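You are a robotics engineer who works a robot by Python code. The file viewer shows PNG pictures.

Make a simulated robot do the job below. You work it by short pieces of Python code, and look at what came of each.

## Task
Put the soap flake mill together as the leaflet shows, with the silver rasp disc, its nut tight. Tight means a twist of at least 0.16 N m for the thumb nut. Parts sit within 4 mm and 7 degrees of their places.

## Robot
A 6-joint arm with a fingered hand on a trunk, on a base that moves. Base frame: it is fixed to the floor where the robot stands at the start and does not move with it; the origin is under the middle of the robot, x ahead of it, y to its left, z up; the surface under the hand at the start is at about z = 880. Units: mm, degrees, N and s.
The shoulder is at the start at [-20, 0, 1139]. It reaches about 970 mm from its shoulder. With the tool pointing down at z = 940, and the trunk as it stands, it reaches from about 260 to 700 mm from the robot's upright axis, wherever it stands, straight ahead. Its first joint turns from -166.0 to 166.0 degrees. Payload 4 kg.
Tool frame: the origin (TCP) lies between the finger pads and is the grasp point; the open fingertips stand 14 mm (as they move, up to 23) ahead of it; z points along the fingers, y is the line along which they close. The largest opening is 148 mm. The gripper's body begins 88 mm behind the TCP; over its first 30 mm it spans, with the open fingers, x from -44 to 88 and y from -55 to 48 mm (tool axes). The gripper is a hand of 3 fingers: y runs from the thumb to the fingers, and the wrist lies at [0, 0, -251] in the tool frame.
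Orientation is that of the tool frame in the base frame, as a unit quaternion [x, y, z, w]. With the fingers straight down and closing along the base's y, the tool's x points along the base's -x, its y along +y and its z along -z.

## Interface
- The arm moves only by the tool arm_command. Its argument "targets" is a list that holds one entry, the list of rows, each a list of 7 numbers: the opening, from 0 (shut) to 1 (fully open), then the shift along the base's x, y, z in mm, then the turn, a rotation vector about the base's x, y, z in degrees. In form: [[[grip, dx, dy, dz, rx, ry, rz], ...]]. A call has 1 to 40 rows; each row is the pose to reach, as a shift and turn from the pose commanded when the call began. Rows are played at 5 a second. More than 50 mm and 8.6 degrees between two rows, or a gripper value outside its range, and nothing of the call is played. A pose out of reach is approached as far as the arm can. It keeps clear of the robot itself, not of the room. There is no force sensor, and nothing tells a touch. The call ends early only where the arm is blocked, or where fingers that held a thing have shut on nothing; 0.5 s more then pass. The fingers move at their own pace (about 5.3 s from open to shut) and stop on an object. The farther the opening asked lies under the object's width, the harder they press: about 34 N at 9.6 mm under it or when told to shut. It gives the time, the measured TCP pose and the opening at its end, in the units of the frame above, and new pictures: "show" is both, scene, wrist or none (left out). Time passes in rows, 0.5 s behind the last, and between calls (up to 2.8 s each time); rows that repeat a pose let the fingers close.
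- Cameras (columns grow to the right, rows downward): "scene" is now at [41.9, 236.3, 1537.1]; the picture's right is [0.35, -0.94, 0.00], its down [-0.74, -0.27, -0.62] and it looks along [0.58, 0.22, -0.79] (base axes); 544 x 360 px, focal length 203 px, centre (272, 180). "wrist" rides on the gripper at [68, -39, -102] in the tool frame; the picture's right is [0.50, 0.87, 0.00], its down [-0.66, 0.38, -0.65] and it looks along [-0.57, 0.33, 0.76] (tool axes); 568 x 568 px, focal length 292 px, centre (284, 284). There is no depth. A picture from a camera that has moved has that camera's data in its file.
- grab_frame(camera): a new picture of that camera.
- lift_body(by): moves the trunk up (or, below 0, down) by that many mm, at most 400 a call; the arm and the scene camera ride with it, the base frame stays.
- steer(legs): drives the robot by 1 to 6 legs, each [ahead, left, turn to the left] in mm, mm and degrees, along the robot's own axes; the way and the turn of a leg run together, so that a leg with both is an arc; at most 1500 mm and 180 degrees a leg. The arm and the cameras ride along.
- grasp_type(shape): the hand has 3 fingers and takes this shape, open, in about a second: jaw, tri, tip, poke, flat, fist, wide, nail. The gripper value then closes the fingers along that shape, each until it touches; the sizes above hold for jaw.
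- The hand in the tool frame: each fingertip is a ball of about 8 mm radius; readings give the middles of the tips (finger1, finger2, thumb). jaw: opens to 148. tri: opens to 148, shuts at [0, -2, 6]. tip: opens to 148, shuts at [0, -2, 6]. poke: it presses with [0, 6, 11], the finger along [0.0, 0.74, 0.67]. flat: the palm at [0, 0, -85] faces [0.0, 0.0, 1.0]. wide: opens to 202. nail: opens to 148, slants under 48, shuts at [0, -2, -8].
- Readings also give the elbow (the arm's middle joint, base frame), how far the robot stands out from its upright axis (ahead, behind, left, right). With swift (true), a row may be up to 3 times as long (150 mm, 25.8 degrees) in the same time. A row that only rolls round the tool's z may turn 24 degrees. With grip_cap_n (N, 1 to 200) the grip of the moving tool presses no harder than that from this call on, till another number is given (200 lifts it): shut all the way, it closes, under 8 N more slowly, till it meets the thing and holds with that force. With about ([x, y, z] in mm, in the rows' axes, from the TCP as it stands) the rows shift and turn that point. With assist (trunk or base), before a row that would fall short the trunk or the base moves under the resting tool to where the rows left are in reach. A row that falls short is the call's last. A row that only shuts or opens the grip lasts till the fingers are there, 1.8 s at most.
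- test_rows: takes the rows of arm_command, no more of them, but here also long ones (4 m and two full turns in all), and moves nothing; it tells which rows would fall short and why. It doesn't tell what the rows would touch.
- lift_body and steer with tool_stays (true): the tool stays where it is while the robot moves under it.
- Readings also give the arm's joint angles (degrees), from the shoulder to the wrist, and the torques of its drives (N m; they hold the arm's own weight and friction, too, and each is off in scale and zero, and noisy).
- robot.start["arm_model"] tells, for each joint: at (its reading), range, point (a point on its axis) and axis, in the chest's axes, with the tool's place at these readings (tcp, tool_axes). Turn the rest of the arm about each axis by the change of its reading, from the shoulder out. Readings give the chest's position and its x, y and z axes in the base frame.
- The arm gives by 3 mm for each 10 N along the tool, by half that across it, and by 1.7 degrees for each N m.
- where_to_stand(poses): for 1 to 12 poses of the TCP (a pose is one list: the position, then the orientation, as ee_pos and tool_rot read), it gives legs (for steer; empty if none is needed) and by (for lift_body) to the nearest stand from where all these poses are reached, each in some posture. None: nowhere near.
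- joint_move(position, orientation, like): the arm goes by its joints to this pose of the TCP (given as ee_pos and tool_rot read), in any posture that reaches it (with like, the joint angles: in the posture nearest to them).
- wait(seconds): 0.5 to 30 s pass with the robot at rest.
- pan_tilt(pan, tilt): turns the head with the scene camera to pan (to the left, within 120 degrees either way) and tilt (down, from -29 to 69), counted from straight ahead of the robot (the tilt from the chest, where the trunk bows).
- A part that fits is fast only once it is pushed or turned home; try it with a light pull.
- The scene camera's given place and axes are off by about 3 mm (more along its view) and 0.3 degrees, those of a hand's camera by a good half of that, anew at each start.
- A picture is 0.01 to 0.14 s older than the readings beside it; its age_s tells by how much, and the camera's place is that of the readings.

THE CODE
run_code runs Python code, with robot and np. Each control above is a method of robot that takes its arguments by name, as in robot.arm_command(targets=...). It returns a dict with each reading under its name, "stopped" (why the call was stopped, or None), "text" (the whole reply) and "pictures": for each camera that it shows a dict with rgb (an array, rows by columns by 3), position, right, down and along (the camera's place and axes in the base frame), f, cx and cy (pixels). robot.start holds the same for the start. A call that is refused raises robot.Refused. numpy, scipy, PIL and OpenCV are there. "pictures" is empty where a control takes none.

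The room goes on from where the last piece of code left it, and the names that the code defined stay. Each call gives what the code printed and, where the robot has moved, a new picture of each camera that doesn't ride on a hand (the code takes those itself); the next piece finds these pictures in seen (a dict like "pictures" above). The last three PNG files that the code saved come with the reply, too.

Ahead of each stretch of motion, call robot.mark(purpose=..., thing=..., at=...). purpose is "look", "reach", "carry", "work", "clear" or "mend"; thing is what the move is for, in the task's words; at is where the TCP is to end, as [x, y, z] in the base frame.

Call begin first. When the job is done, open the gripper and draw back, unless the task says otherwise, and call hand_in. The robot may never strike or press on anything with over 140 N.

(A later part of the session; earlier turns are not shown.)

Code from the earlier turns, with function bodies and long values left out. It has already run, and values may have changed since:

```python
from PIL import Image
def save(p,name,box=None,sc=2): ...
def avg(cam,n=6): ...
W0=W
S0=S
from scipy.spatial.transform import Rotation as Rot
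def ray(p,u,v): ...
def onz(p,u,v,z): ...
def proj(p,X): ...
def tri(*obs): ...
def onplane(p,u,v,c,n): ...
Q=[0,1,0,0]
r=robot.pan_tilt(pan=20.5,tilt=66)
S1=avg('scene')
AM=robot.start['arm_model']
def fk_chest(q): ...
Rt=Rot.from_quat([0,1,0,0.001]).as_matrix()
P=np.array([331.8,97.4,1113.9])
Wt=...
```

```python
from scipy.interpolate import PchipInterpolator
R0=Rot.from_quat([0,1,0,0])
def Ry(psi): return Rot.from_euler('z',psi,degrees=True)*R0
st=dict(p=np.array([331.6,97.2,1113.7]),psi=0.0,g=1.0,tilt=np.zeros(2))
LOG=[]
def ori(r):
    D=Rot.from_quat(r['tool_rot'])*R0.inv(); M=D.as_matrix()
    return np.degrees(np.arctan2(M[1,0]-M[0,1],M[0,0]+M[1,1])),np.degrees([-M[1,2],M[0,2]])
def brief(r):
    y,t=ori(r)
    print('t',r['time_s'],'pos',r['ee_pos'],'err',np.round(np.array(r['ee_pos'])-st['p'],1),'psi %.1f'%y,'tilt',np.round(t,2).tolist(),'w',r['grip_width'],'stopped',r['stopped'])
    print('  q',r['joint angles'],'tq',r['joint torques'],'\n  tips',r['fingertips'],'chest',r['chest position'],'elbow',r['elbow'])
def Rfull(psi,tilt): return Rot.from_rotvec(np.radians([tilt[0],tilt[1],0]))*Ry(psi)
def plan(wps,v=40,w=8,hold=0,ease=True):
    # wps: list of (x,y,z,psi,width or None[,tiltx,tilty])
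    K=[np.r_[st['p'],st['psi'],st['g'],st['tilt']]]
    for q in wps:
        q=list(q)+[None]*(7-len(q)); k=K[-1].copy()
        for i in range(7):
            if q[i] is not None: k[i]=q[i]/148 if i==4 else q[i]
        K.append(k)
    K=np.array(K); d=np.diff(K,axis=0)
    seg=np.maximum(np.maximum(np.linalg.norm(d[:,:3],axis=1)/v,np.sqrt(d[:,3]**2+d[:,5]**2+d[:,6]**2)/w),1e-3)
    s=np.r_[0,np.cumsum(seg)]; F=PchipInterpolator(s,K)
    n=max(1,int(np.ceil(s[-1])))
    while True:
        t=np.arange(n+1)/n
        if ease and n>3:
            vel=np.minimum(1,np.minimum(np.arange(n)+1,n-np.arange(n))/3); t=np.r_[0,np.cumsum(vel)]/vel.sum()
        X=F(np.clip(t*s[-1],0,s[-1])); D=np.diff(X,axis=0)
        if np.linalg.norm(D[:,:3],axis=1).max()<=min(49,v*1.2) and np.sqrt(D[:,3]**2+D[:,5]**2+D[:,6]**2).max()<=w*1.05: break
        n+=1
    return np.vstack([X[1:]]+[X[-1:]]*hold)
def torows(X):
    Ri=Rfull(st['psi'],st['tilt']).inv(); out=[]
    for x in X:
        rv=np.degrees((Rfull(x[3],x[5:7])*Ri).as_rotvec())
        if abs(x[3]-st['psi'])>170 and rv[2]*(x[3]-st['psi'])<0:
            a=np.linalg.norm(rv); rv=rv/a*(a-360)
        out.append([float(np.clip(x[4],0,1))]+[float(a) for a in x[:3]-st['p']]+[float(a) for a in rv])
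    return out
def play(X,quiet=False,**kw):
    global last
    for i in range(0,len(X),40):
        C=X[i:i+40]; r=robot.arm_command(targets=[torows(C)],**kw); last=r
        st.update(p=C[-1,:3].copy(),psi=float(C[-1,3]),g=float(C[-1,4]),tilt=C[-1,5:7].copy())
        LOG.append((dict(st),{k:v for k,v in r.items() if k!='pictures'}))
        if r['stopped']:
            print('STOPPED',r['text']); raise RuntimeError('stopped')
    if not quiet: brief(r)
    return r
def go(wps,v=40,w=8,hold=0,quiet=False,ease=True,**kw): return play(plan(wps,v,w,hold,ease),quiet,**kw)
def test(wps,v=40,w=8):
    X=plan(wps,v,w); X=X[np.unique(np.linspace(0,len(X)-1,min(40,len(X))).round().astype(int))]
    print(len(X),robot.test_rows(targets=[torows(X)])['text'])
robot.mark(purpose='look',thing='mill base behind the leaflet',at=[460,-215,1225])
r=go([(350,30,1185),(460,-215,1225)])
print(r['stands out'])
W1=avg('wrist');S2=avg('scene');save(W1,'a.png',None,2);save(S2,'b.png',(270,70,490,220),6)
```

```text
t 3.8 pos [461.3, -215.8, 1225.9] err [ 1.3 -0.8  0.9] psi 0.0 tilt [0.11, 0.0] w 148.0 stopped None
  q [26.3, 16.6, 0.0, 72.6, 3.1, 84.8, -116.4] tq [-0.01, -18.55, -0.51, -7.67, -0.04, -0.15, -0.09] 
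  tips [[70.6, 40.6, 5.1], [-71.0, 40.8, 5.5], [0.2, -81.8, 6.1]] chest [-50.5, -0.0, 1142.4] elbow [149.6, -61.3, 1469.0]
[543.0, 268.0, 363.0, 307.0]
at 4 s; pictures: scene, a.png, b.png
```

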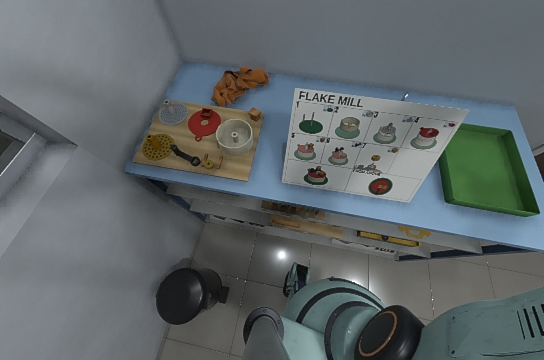

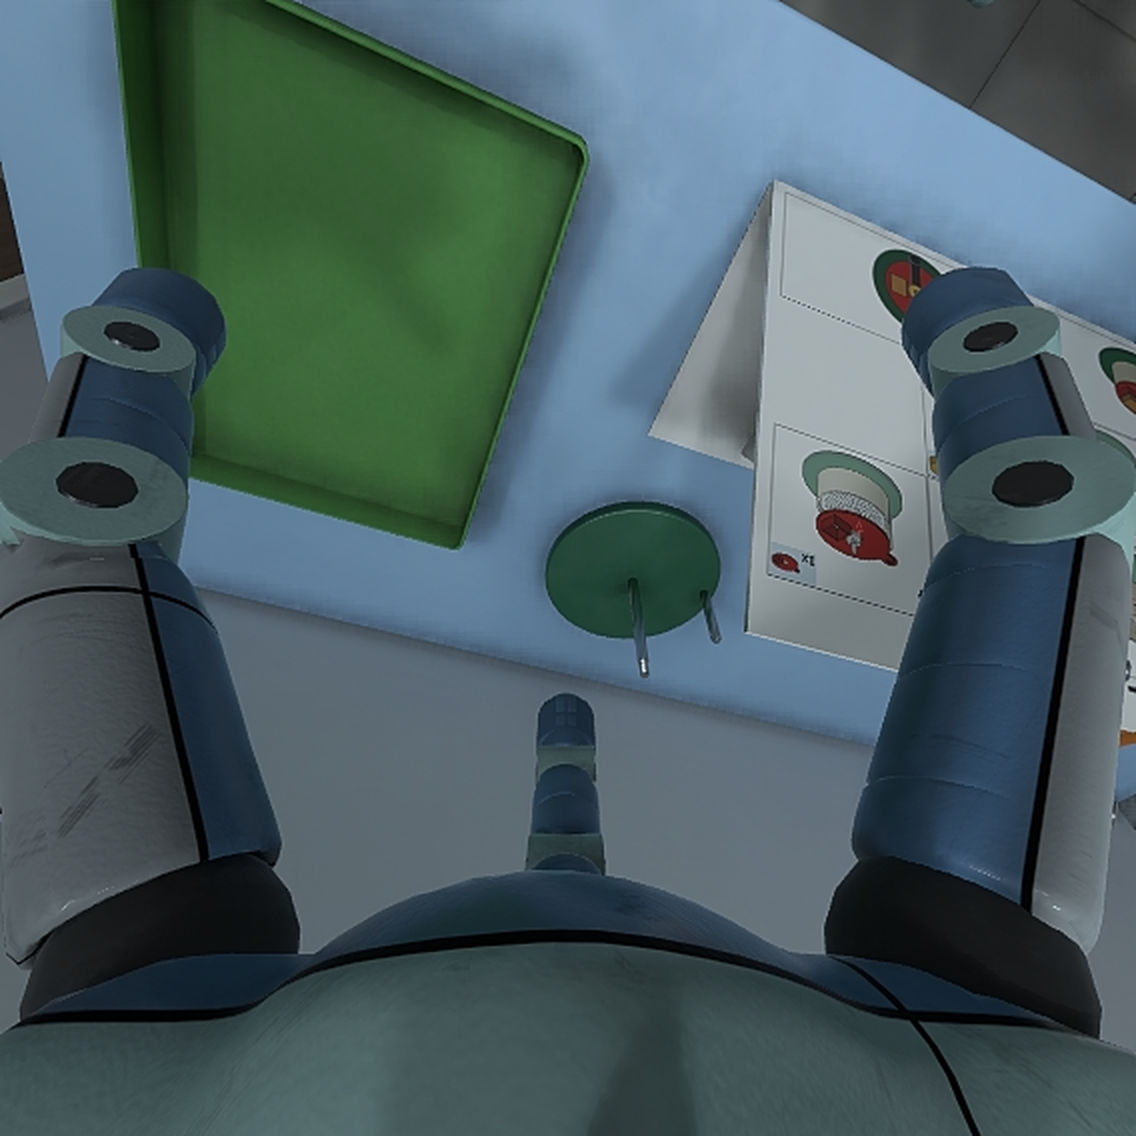

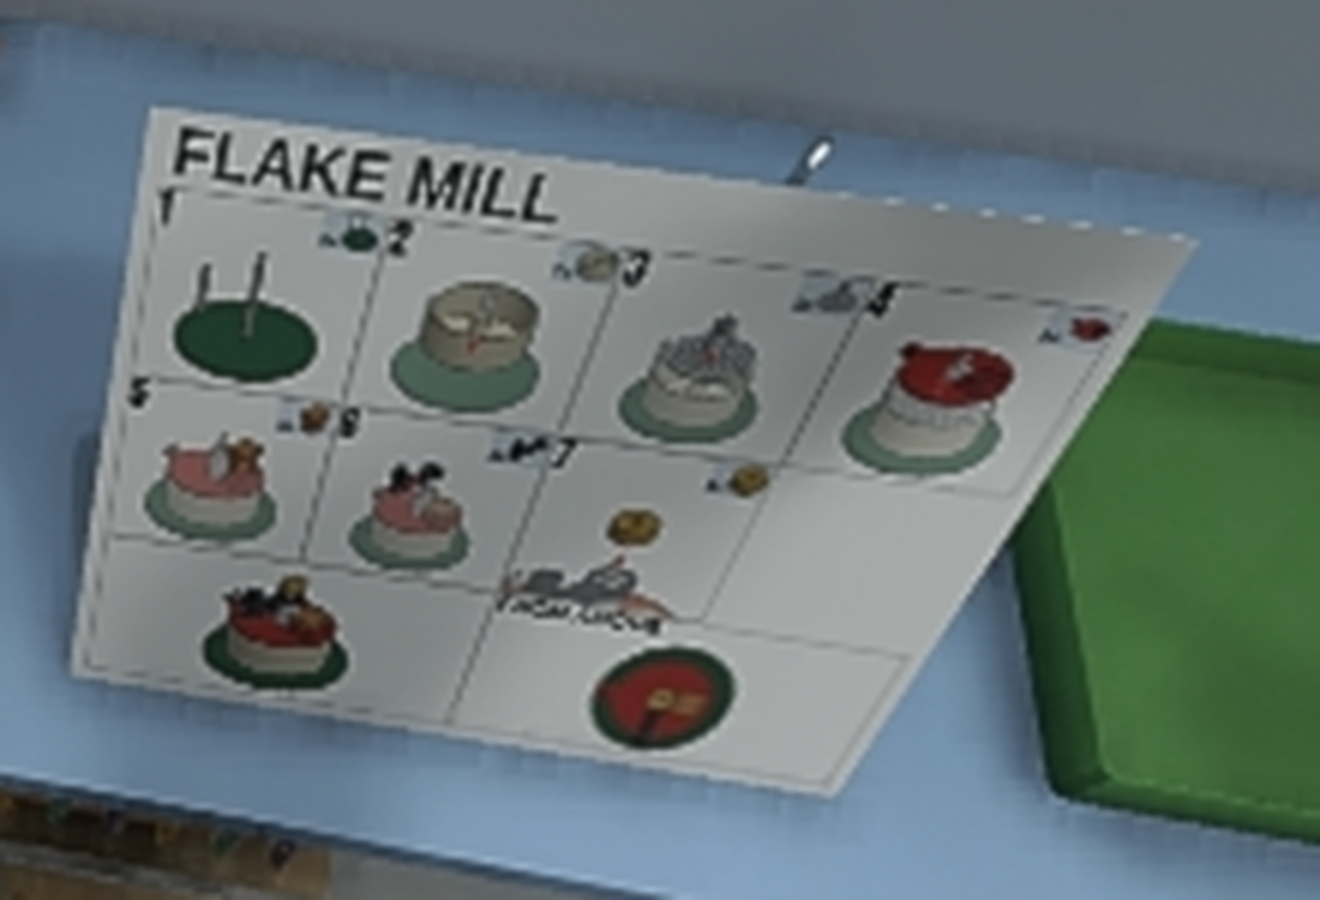

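```python
from PIL import ImageDraw
def zoom(p,name,box,sc=10,marks=None,gain=1.3,step=10,lines=None):
    a=np.clip(np.asarray(p['rgb'],float)*gain,0,255).astype(np.uint8)
    im=Image.fromarray(a).crop(box); im=im.resize((int(im.width*sc),int(im.height*sc)),Image.BICUBIC); d=ImageDraw.Draw(im)
    for x in range((box[0]//step+1)*step,box[2],step): d.line([((x-box[0])*sc,0),((x-box[0])*sc,8)],fill='yellow'); d.text(((x-box[0])*sc+2,8),str(x),fill='yellow')
    for y in range((box[1]//step+1)*step,box[3],step): d.line([(0,(y-box[1])*sc),(8,(y-box[1])*sc)],fill='yellow'); d.text((10,(y-box[1])*sc-4),str(y),fill='yellow')
    if marks is not None:
        for u,v in np.atleast_2d(marks):
            x,y=(u-box[0])*sc,(v-box[1])*sc; d.ellipse([x-1.5,y-1.5,x+1.5,y+1.5],fill='magenta')
    for L in (lines or []):
        d.line([((u-box[0])*sc,(v-box[1])*sc) for u,v in L],fill='lime',width=1)
    im.save(name)
zoom(W1,'a.png',(265,240,375,350),11)
Image.fromarray(W1['rgb'].astype(np.uint8)).crop((380,215,470,300)).rotate(180).resize((1080,1020),Image.BICUBIC).save('b.png')
print(tri((W1,322.3,338),(S0,397.6,154.6),(S2,407.5,93)))
print(onz(W1,316.3,291,890),onz(W1,352.5,297,890))
```

```text
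(array([ 696.6,   -5.5, 1015.4]), [0.5, 0.7, 0.3])
[703.4  -0.2 890. ] [680.1  73.6 890. ]
at 4 s; pictures: a.png, b.png
```

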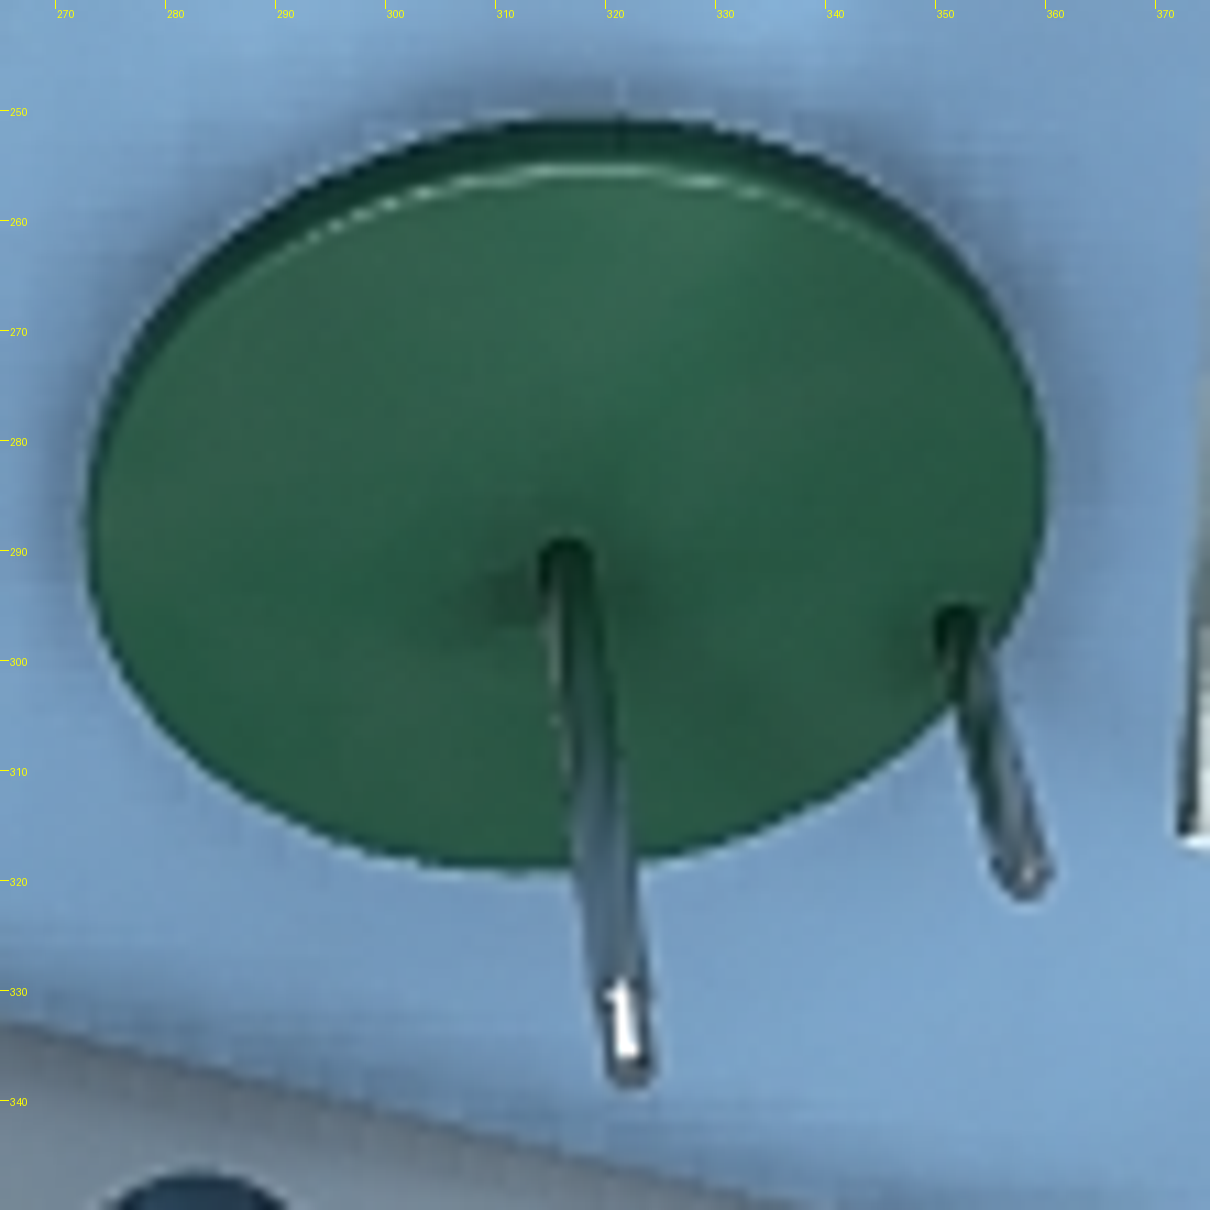

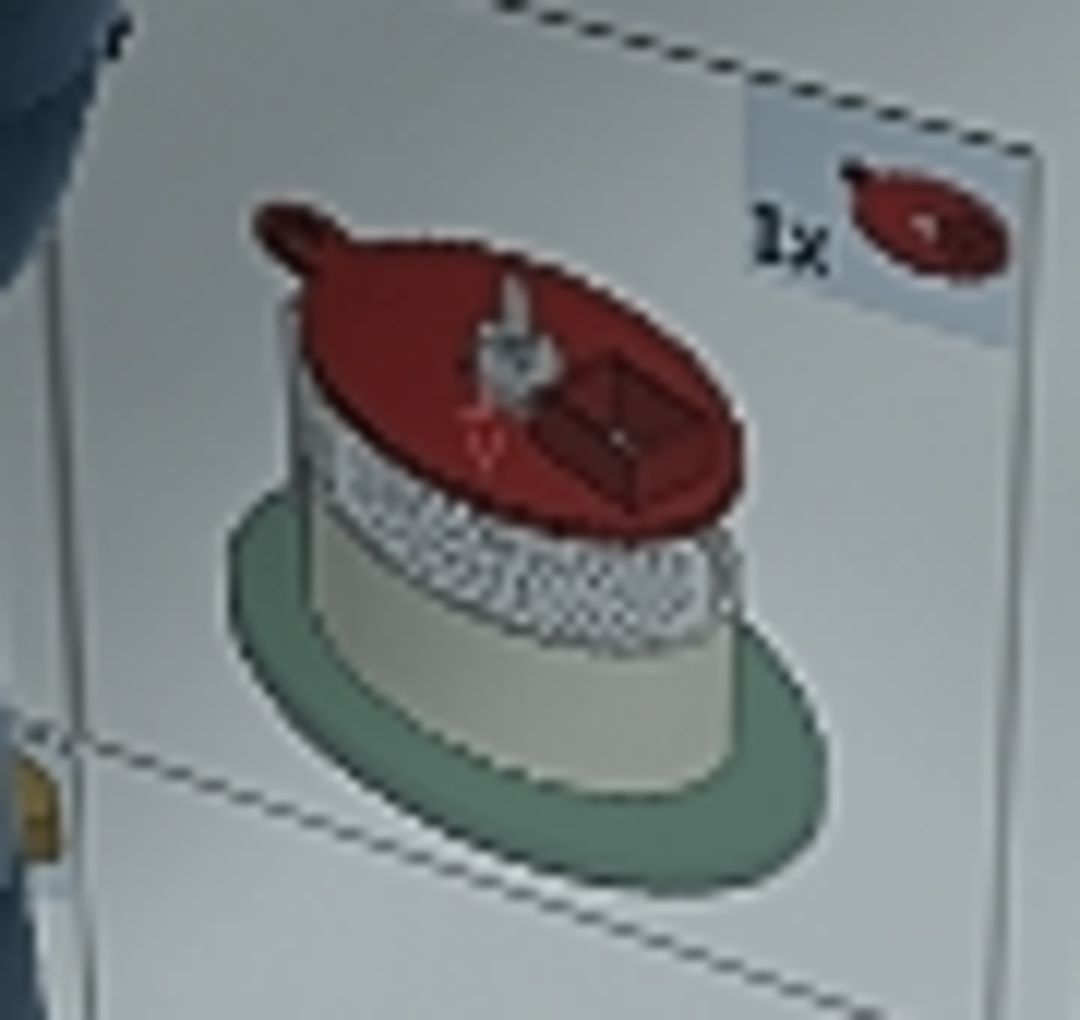

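```python
robot.mark(purpose='reach',thing='mill parts and base (stand that reaches both)',at=[566,62,1226])
r=robot.steer(legs=[[92,197,9]]); print(r['text'])
W2=avg('wrist');S3=avg('scene');save(W2,'a.png',None,2);save(S3,'b.png',None,3)
```

```text
time_s: 7.6
ee_pos: [493.4, -143.6, 1225.6]
tool_rot: [-0.021, 1.0, 0.0, 0.0]
grip_width: 148.0
shape: jaw
fingertips: [[70.6, 40.6, 5.1], [-71.0, 40.8, 5.5], [0.2, -81.8, 6.1]]
joint angles: [26.2, 16.5, 0.0, 72.8, 3.0, 84.6, -116.4]
joint torques: [0.29, -18.19, -0.43, -7.78, 0.03, -0.12, -0.12]
elbow: [173.8, -1.9, 1468.8]
trunk travel left (down, up): [-287.0, 30.0]
robot x, y, heading: [19.5, 53.1, 2.5]
stands out: [543.0, 268.0, 363.0, 306.0]
chest position: [-26.3, 51.9, 1142.8]
chest axes: [[0.9922, 0.0412, -0.1178], [-0.0415, 0.9991, 0.0], [0.1177, 0.0049, 0.993]]
head pan, tilt: [20.5, 66.0]
stopped in leg 1: the robot was blocked (the scanner: something stands in the base's way); the commanded pose is now the measured one
at 8 s; pictures: scene, a.png, b.png
```

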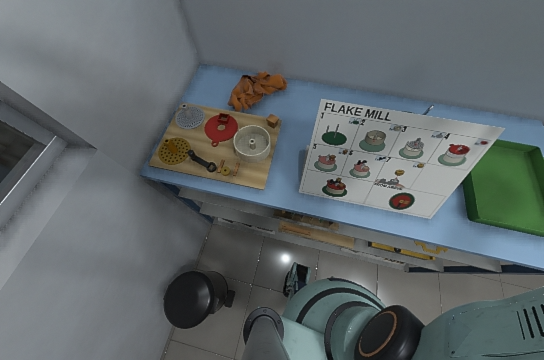

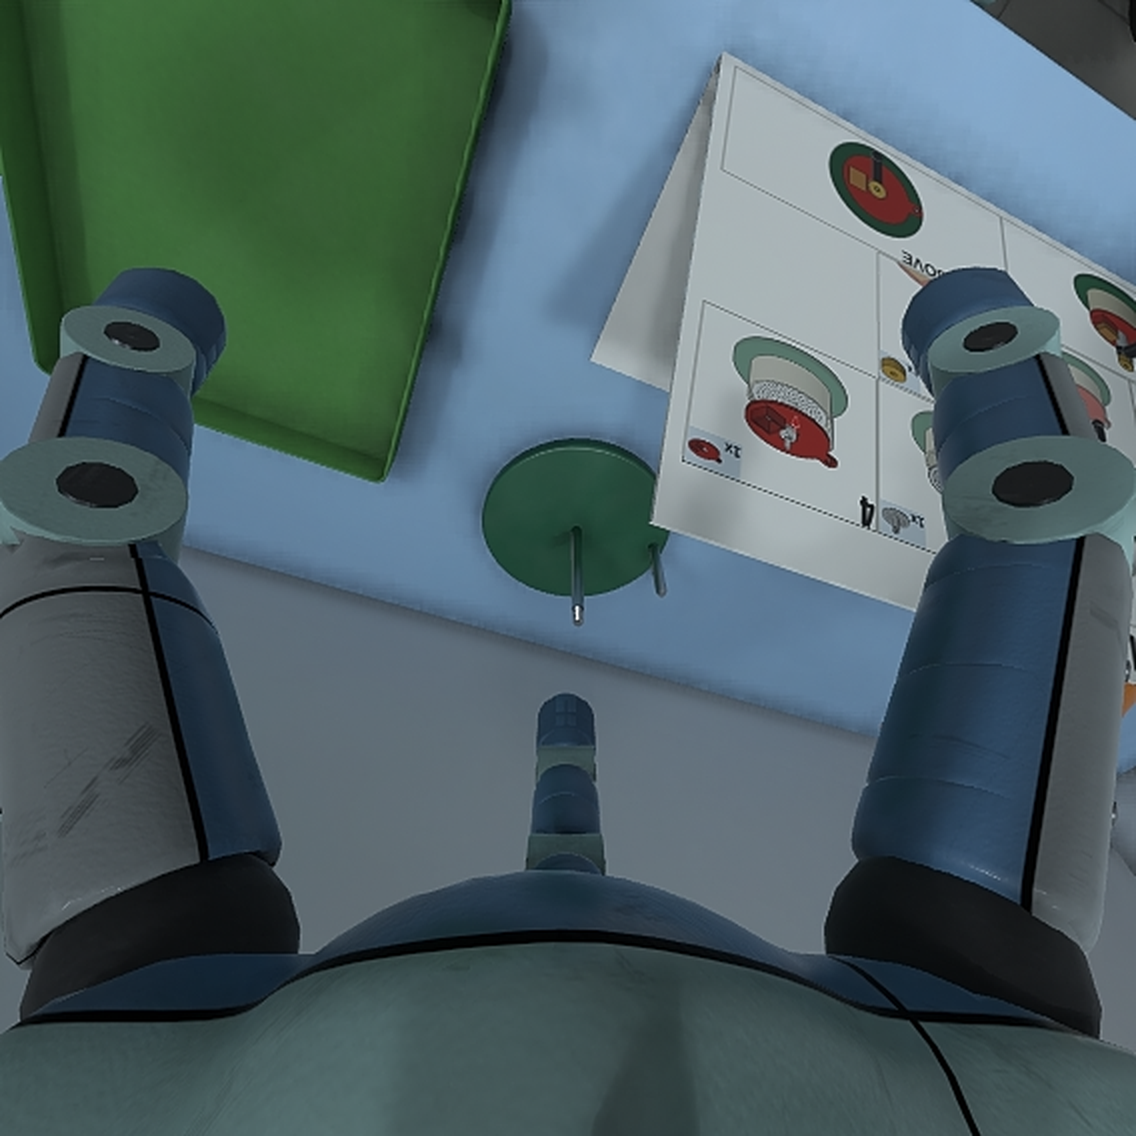

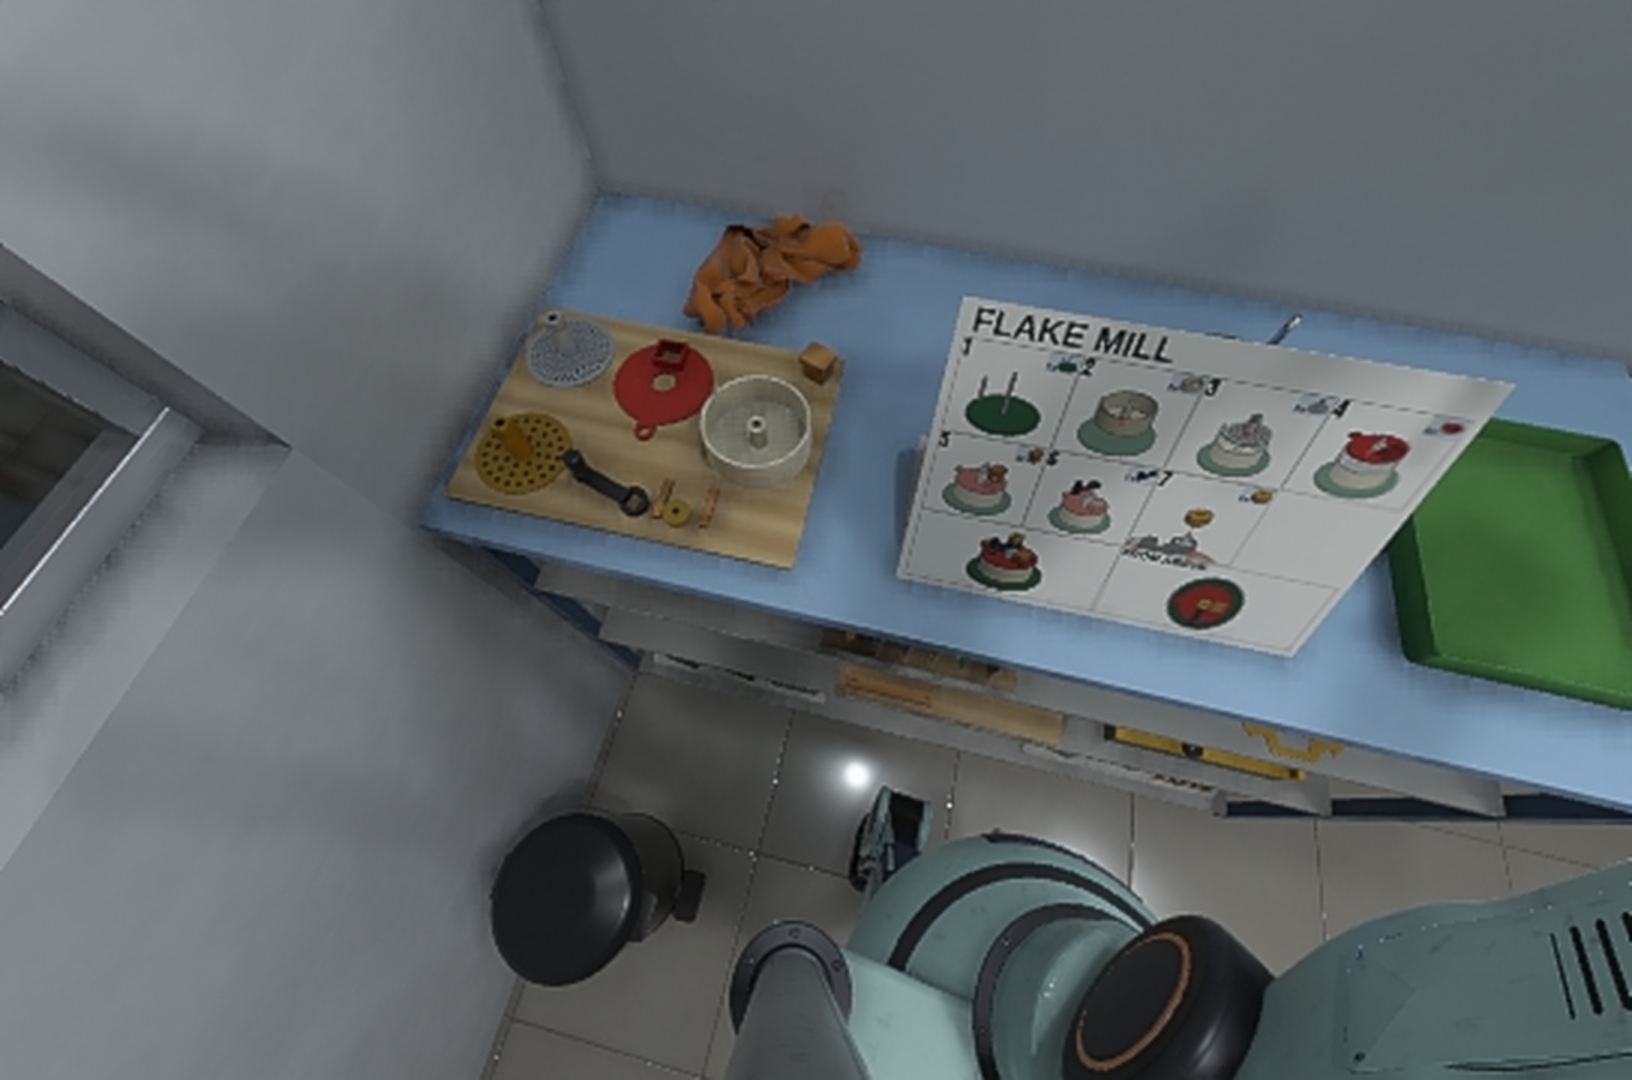

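```python
def sync(r):
    y,t=ori(r); st.update(p=np.array(r['ee_pos'],float),psi=float(y),tilt=np.array(t))
sync(r); print(st)
print(proj(W2,[696.6,-5.5,1015.4]),proj(S3,[696.6,-5.5,1015.4])*3)
zoom(W2,'a.png',(235,210,345,320),11)
for p in ([697,-5,1070],[697,-5,1085],[697,-5,1100],[660,-5,1200],[730,-5,930],[730,-5,880],[740,-5,850],[750,-5,800],[770,-5,750],[790,-5,700]):
    d=np.array(p)-st['p']; print(p,robot.test_rows(targets=[[[1,*d,0,0,0]]])['text'].split('\n')[0][:230])
```

```text
{'p': array([ 493.4, -143.6, 1225.6]), 'psi': 2.40606908897797, 'g': 1.0, 'tilt': array([-0.,  0.])}
[288.8 311.6] [1297.9  316. ]
[697, -5, 1070] every row is in reach
[697, -5, 1085] every row is in reach
[697, -5, 1100] would fall short: row 1 (row 1: the arm is stretched; short by 5.0 mm and 0.0 degrees; no clear posture reaches the last pose from here; it does with the base 100.0 mm ahead and 0.0 to the left; it does with the tool turned by [1.
[660, -5, 1200] would fall short: row 1 (row 1: the arm is stretched; short by 6.0 mm and 0.0 degrees; no clear posture reaches the last pose from here; it does with the base 100.0 mm ahead and 0.0 to the left; it does with the tool turned by [1.
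[730, -5, 930] would fall short: row 1 (row 1: the arm is stretched; short by 8.0 mm and 0.0 degrees; no clear posture reaches the last pose from here; it does with the base 100.0 mm ahead and 0.0 to the left; it does with the tool turned by [1.
[730, -5, 880] would fall short: row 1 (row 1: the arm is stretched; short by 5.0 mm and 0.0 degrees; no clear posture reaches the last pose from here; it does with the base 100.0 mm ahead and 0.0 to the left; it does with the tool turned by [1.
[740, -5, 850] would fall short: row 1 (row 1: the arm is stretched; short by 27.0 mm and 0.0 degrees; no clear posture reaches the last pose from here; it does with the base 100.0 mm ahead and 0.0 to the left; it does with the tool turned by [2
[750, -5, 800] would fall short: row 1 (row 1: the arm is stretched; short by 53.0 mm and 0.0 degrees; no clear posture reaches the last pose from here; it does with the base 100.0 mm ahead and 0.0 to the left; it does with the tool turned by [1
[770, -5, 750] would fall short: row 1 (row 1: the arm is stretched; short by 96.0 mm and 0.0 degrees; no clear posture reaches the last pose from here; it does with the base 200.0 mm ahead and 0.0 to the left; it does with the tool turned by [1
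[790, -5, 700] would fall short: row 1 (row 1: the arm is stretched; short by 144.0 mm and 0.0 degrees; no clear posture reaches the last pose from here; it does with the base 200.0 mm ahead and 0.0 to the left; with assist the robot looks for a
at 8 s; pictures: scene, a.png
```

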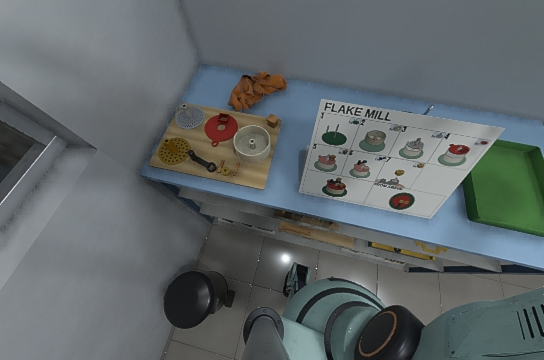

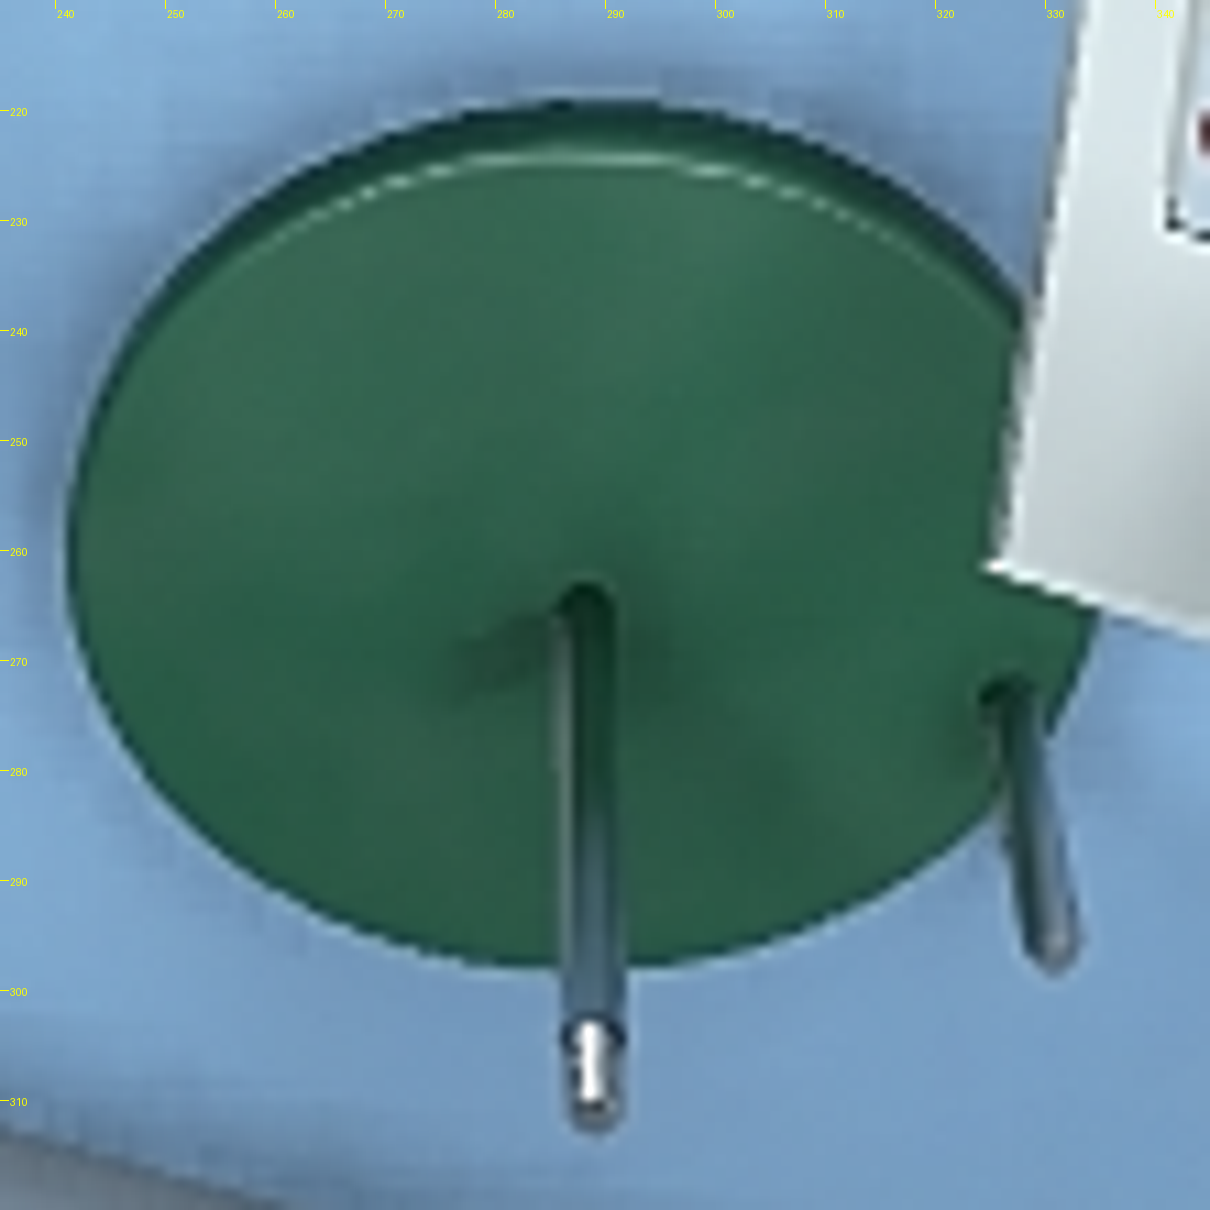

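```python
wp=[(610,-105,1205,6,None,0,0),(665,-50,1140,9),(696,-5,1068,10)]
test(wp)
robot.mark(purpose='look',thing='spindle of the mill base',at=[696,-5,1068])
r=go(wp,hold=1)
W3=avg('wrist');W3['r']=r;save(W3,'a.png',None,2)
```

```text
9 every row is in reach
fingertips at the last pose, as now bent (base frame): [[618.0, 24.0, 1061.0], [758.0, 49.0, 1061.0], [709.0, -85.0, 1061.0]]
t 9.9 pos [693.7, -3.1, 1067.0] err [-2.3  1.9 -1. ] psi 10.0 tilt [-0.04, 0.46] w 148.0 stopped None
  q [7.3, 54.4, 0.0, 30.0, 0.8, 89.1, -104.9] tq [0.2, -27.5, -0.49, -7.39, 0.11, -0.18, -0.15] 
  tips [[70.6, 40.6, 5.1], [-71.0, 40.8, 5.5], [0.2, -81.8, 6.1]] chest [-26.5, 51.8, 1142.8] elbow [348.5, 24.4, 1286.9]
at 10 s; pictures: scene, a.png
```

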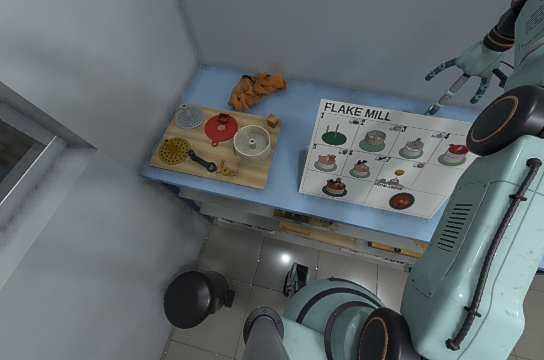

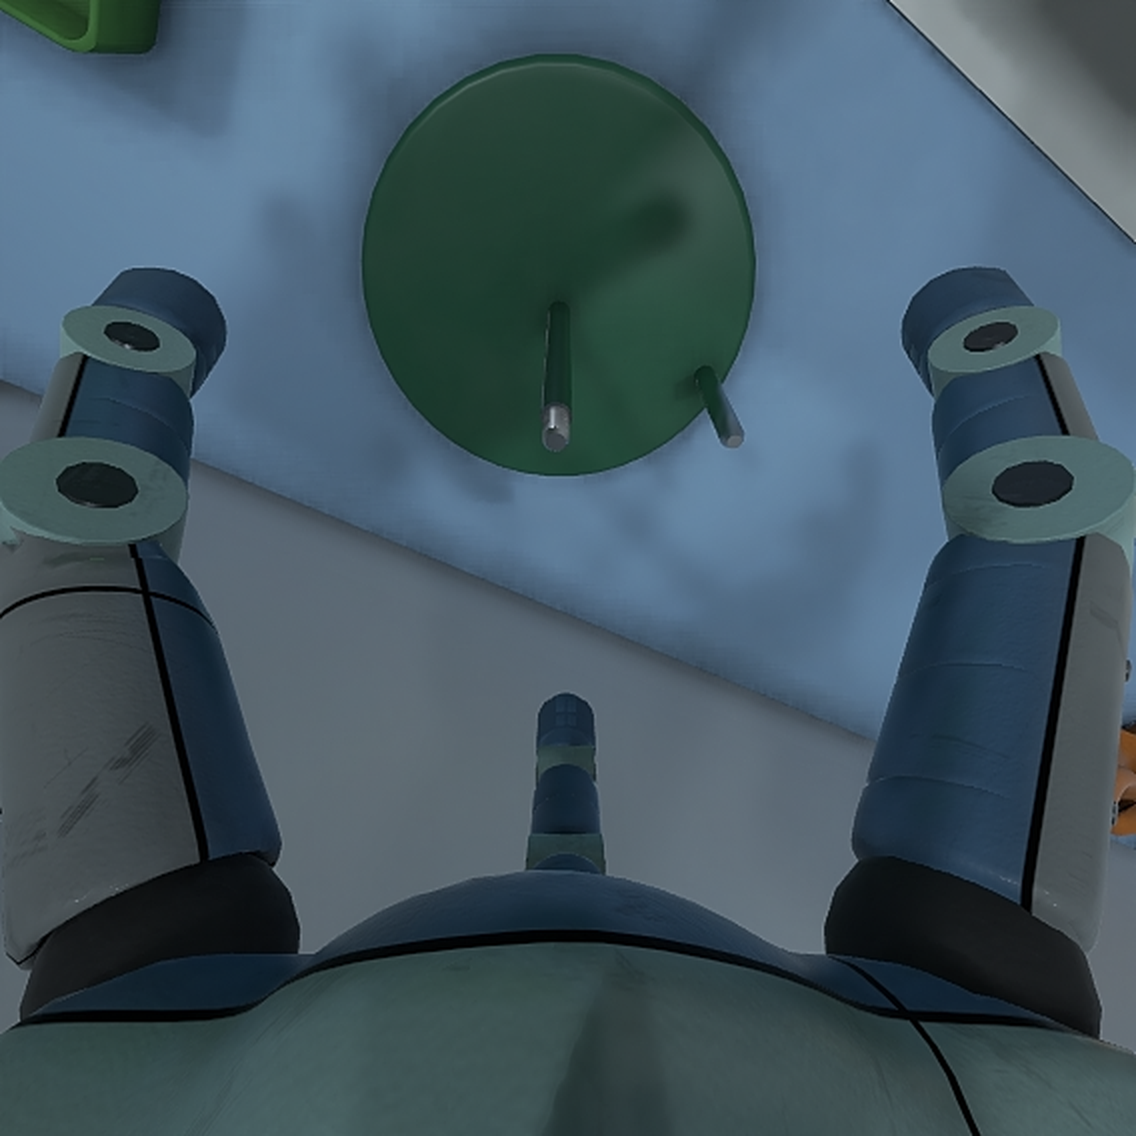

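```python
W3b=avg('wrist');print(W3['position'],W3b['position'],W3['along']*1000,W3b['along']*1000,np.abs(W3['rgb']-W3b['rgb']).mean())
zoom(W3b,'a.png',(258,140,388,235),11,gain=1.8)
def camtool(W,r):
    Rt=Rot.from_quat(r['tool_rot']).as_matrix();P=np.array(r['ee_pos'])
    return Rt.T@(W['position']-P),Rt.T@np.array([W['right'],W['down'],W['along']]).T
for Wx,rx in ((W0,robot.start),(W1,LOG[0][1]),(W3,W3['r'])):
    a,b=camtool(Wx,rx);print(a.round(2).tolist(),(b.T*1000).ravel())
```

```text
[ 635.3  -54.3 1169.7] [ 635.3  -54.3 1169.7] [ 497.2  420.2 -759.1] [ 497.2  420.2 -759.1] 2.3460788203398795
[66.69, -40.5, -103.33] [ 500.4  865.7   -1.3 -655.9  378.2 -653.3 -565.1  327.7  757.1]
[67.0, -38.5, -99.68] [ 499.8  866.1    0.  -656.   378.6 -652.8 -565.5  326.3  757.6]
[67.21, -40.23, -102.2] [ 500.9  865.5    2.3 -652.6  379.5 -655.9 -568.6  327.1  754.8]
at 10 s; pictures: a.png
```

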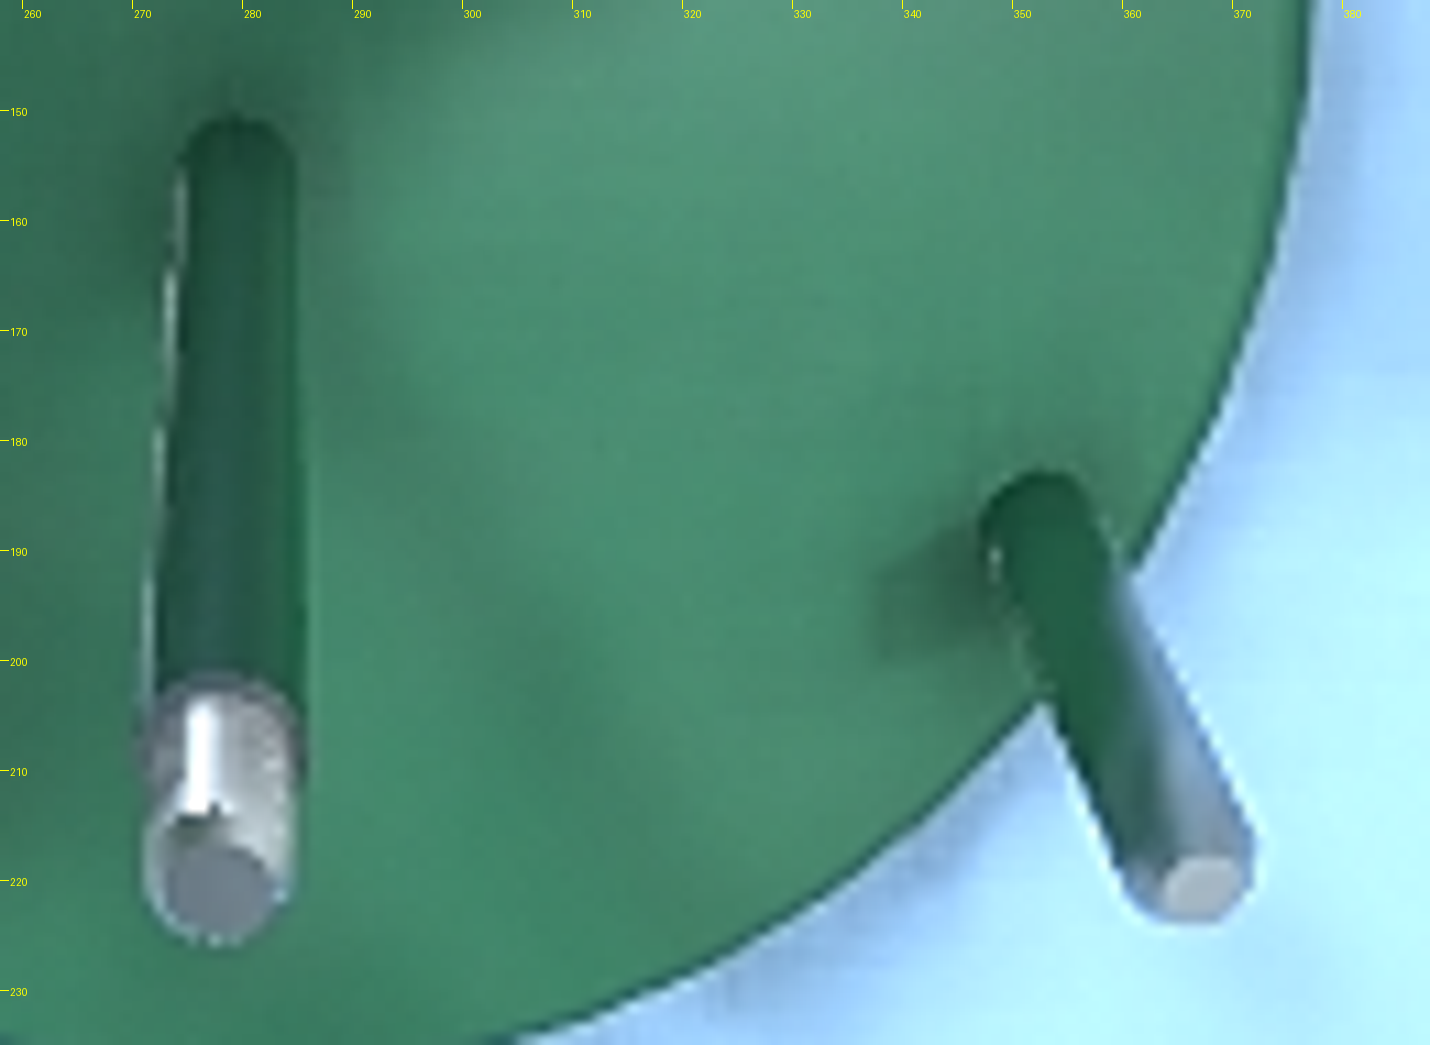

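```python
from scipy.optimize import least_squares
from scipy.ndimage import map_coordinates, gaussian_filter
W3=W3b;W3['r']=last
print('tip',tri((W1,322.3,337.6),(W2,289.0,311.5),(W3,277.7,221.2)))
print('foot',tri((W1,316.3,290.8),(W2,288.1,265.2),(W3,279.3,156.0)))
print('post top',tri((W1,358.3,320.6),(W2,330.8,297.2),(W3,367.2,220.8)))
print('post foot',tri((W1,352.3,296.8),(W2,326.5,273.6),(W3,352.4,187.5)))
def circ(c,rad,n=72,a0=0,a1=360):
    a=np.radians(np.linspace(a0,a1,n)); return np.array(c,float)+rad*np.stack([np.cos(a),np.sin(a),0*a],1)
def samp(p,uv):
    im=np.asarray(p['rgb'],float); return np.stack([map_coordinates(im[...,k],[uv[...,1]-.5,uv[...,0]-.5],order=1,mode='nearest') for k in range(3)],-1)
def edgepts(p,c,rad,angs,rng=4,mode='grad'):
    out=[]
    for a in np.radians(angs):
        e=np.array([np.cos(a),np.sin(a),0]);t=np.array([-e[1],e[0],0]);X=np.array(c)+rad*e
        u=proj(p,X);tg=proj(p,X+.5*t)-u;nn=np.array([tg[1],-tg[0]]);nn/=np.linalg.norm(nn)
        if nn@(proj(p,X+.5*e)-u)<0: nn=-nn
        s=np.arange(-rng-1,rng+1.01,.1);v=samp(p,u+s[:,None]*nn)
        if mode=='grad': g=np.linalg.norm(v[14:]-v[:-14],axis=1)
        elif mode=='fall': g=(v[:-14]-v[14:]).sum(1)
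        elif mode=='rise': g=(v[14:]-v[:-14]).sum(1)
        elif mode=='ridge': g=v[7:-7].sum(1)
        else: f=mode(v); g=f[:-14]-f[14:]
        g=gaussian_filter(g,3);k=g.argmax();out.append(u+s[7+k]*nn)
    return np.array(out)
def backz(p,uv,z): return np.array([onz(p,u,v,z) for u,v in uv])
def fitc(p,c,rad,angs,rng=4,mode='grad',it=2):
    c=np.array(c,float)
    for i in range(it):
        uv=edgepts(p,c,rad,angs,rng if i==0 else min(rng,2),mode);X=backz(p,uv,c[2])
        f=least_squares(lambda k:np.hypot(X[:,0]-k[0],X[:,1]-k[1])-k[2],[c[0],c[1],rad],loss='cauchy',f_scale=.4)
        c[:2]=f.x[:2];rad=f.x[2]
    return c,round(float(rad),2),round(float(np.median(np.abs(f.fun))),2),uv
zoom(S3,'a.png',(195,105,290,185),14)
zoom(S2,'b.png',(180,100,275,180),14)
```

```text
tip (array([ 704.6,    0.2, 1006.8]), [0.8, 0.7, 0.7])
foot (array([702. ,  -1.9, 890.6]), [0.9, 1.0, 0.8])
post top (array([680.2,  72.9, 954.4]), [0.4, 0.7, 0.3])
post foot (array([679.1,  71.6, 890.4]), [0.8, 0.8, 0.3])
at 10 s; pictures: a.png, b.png
```

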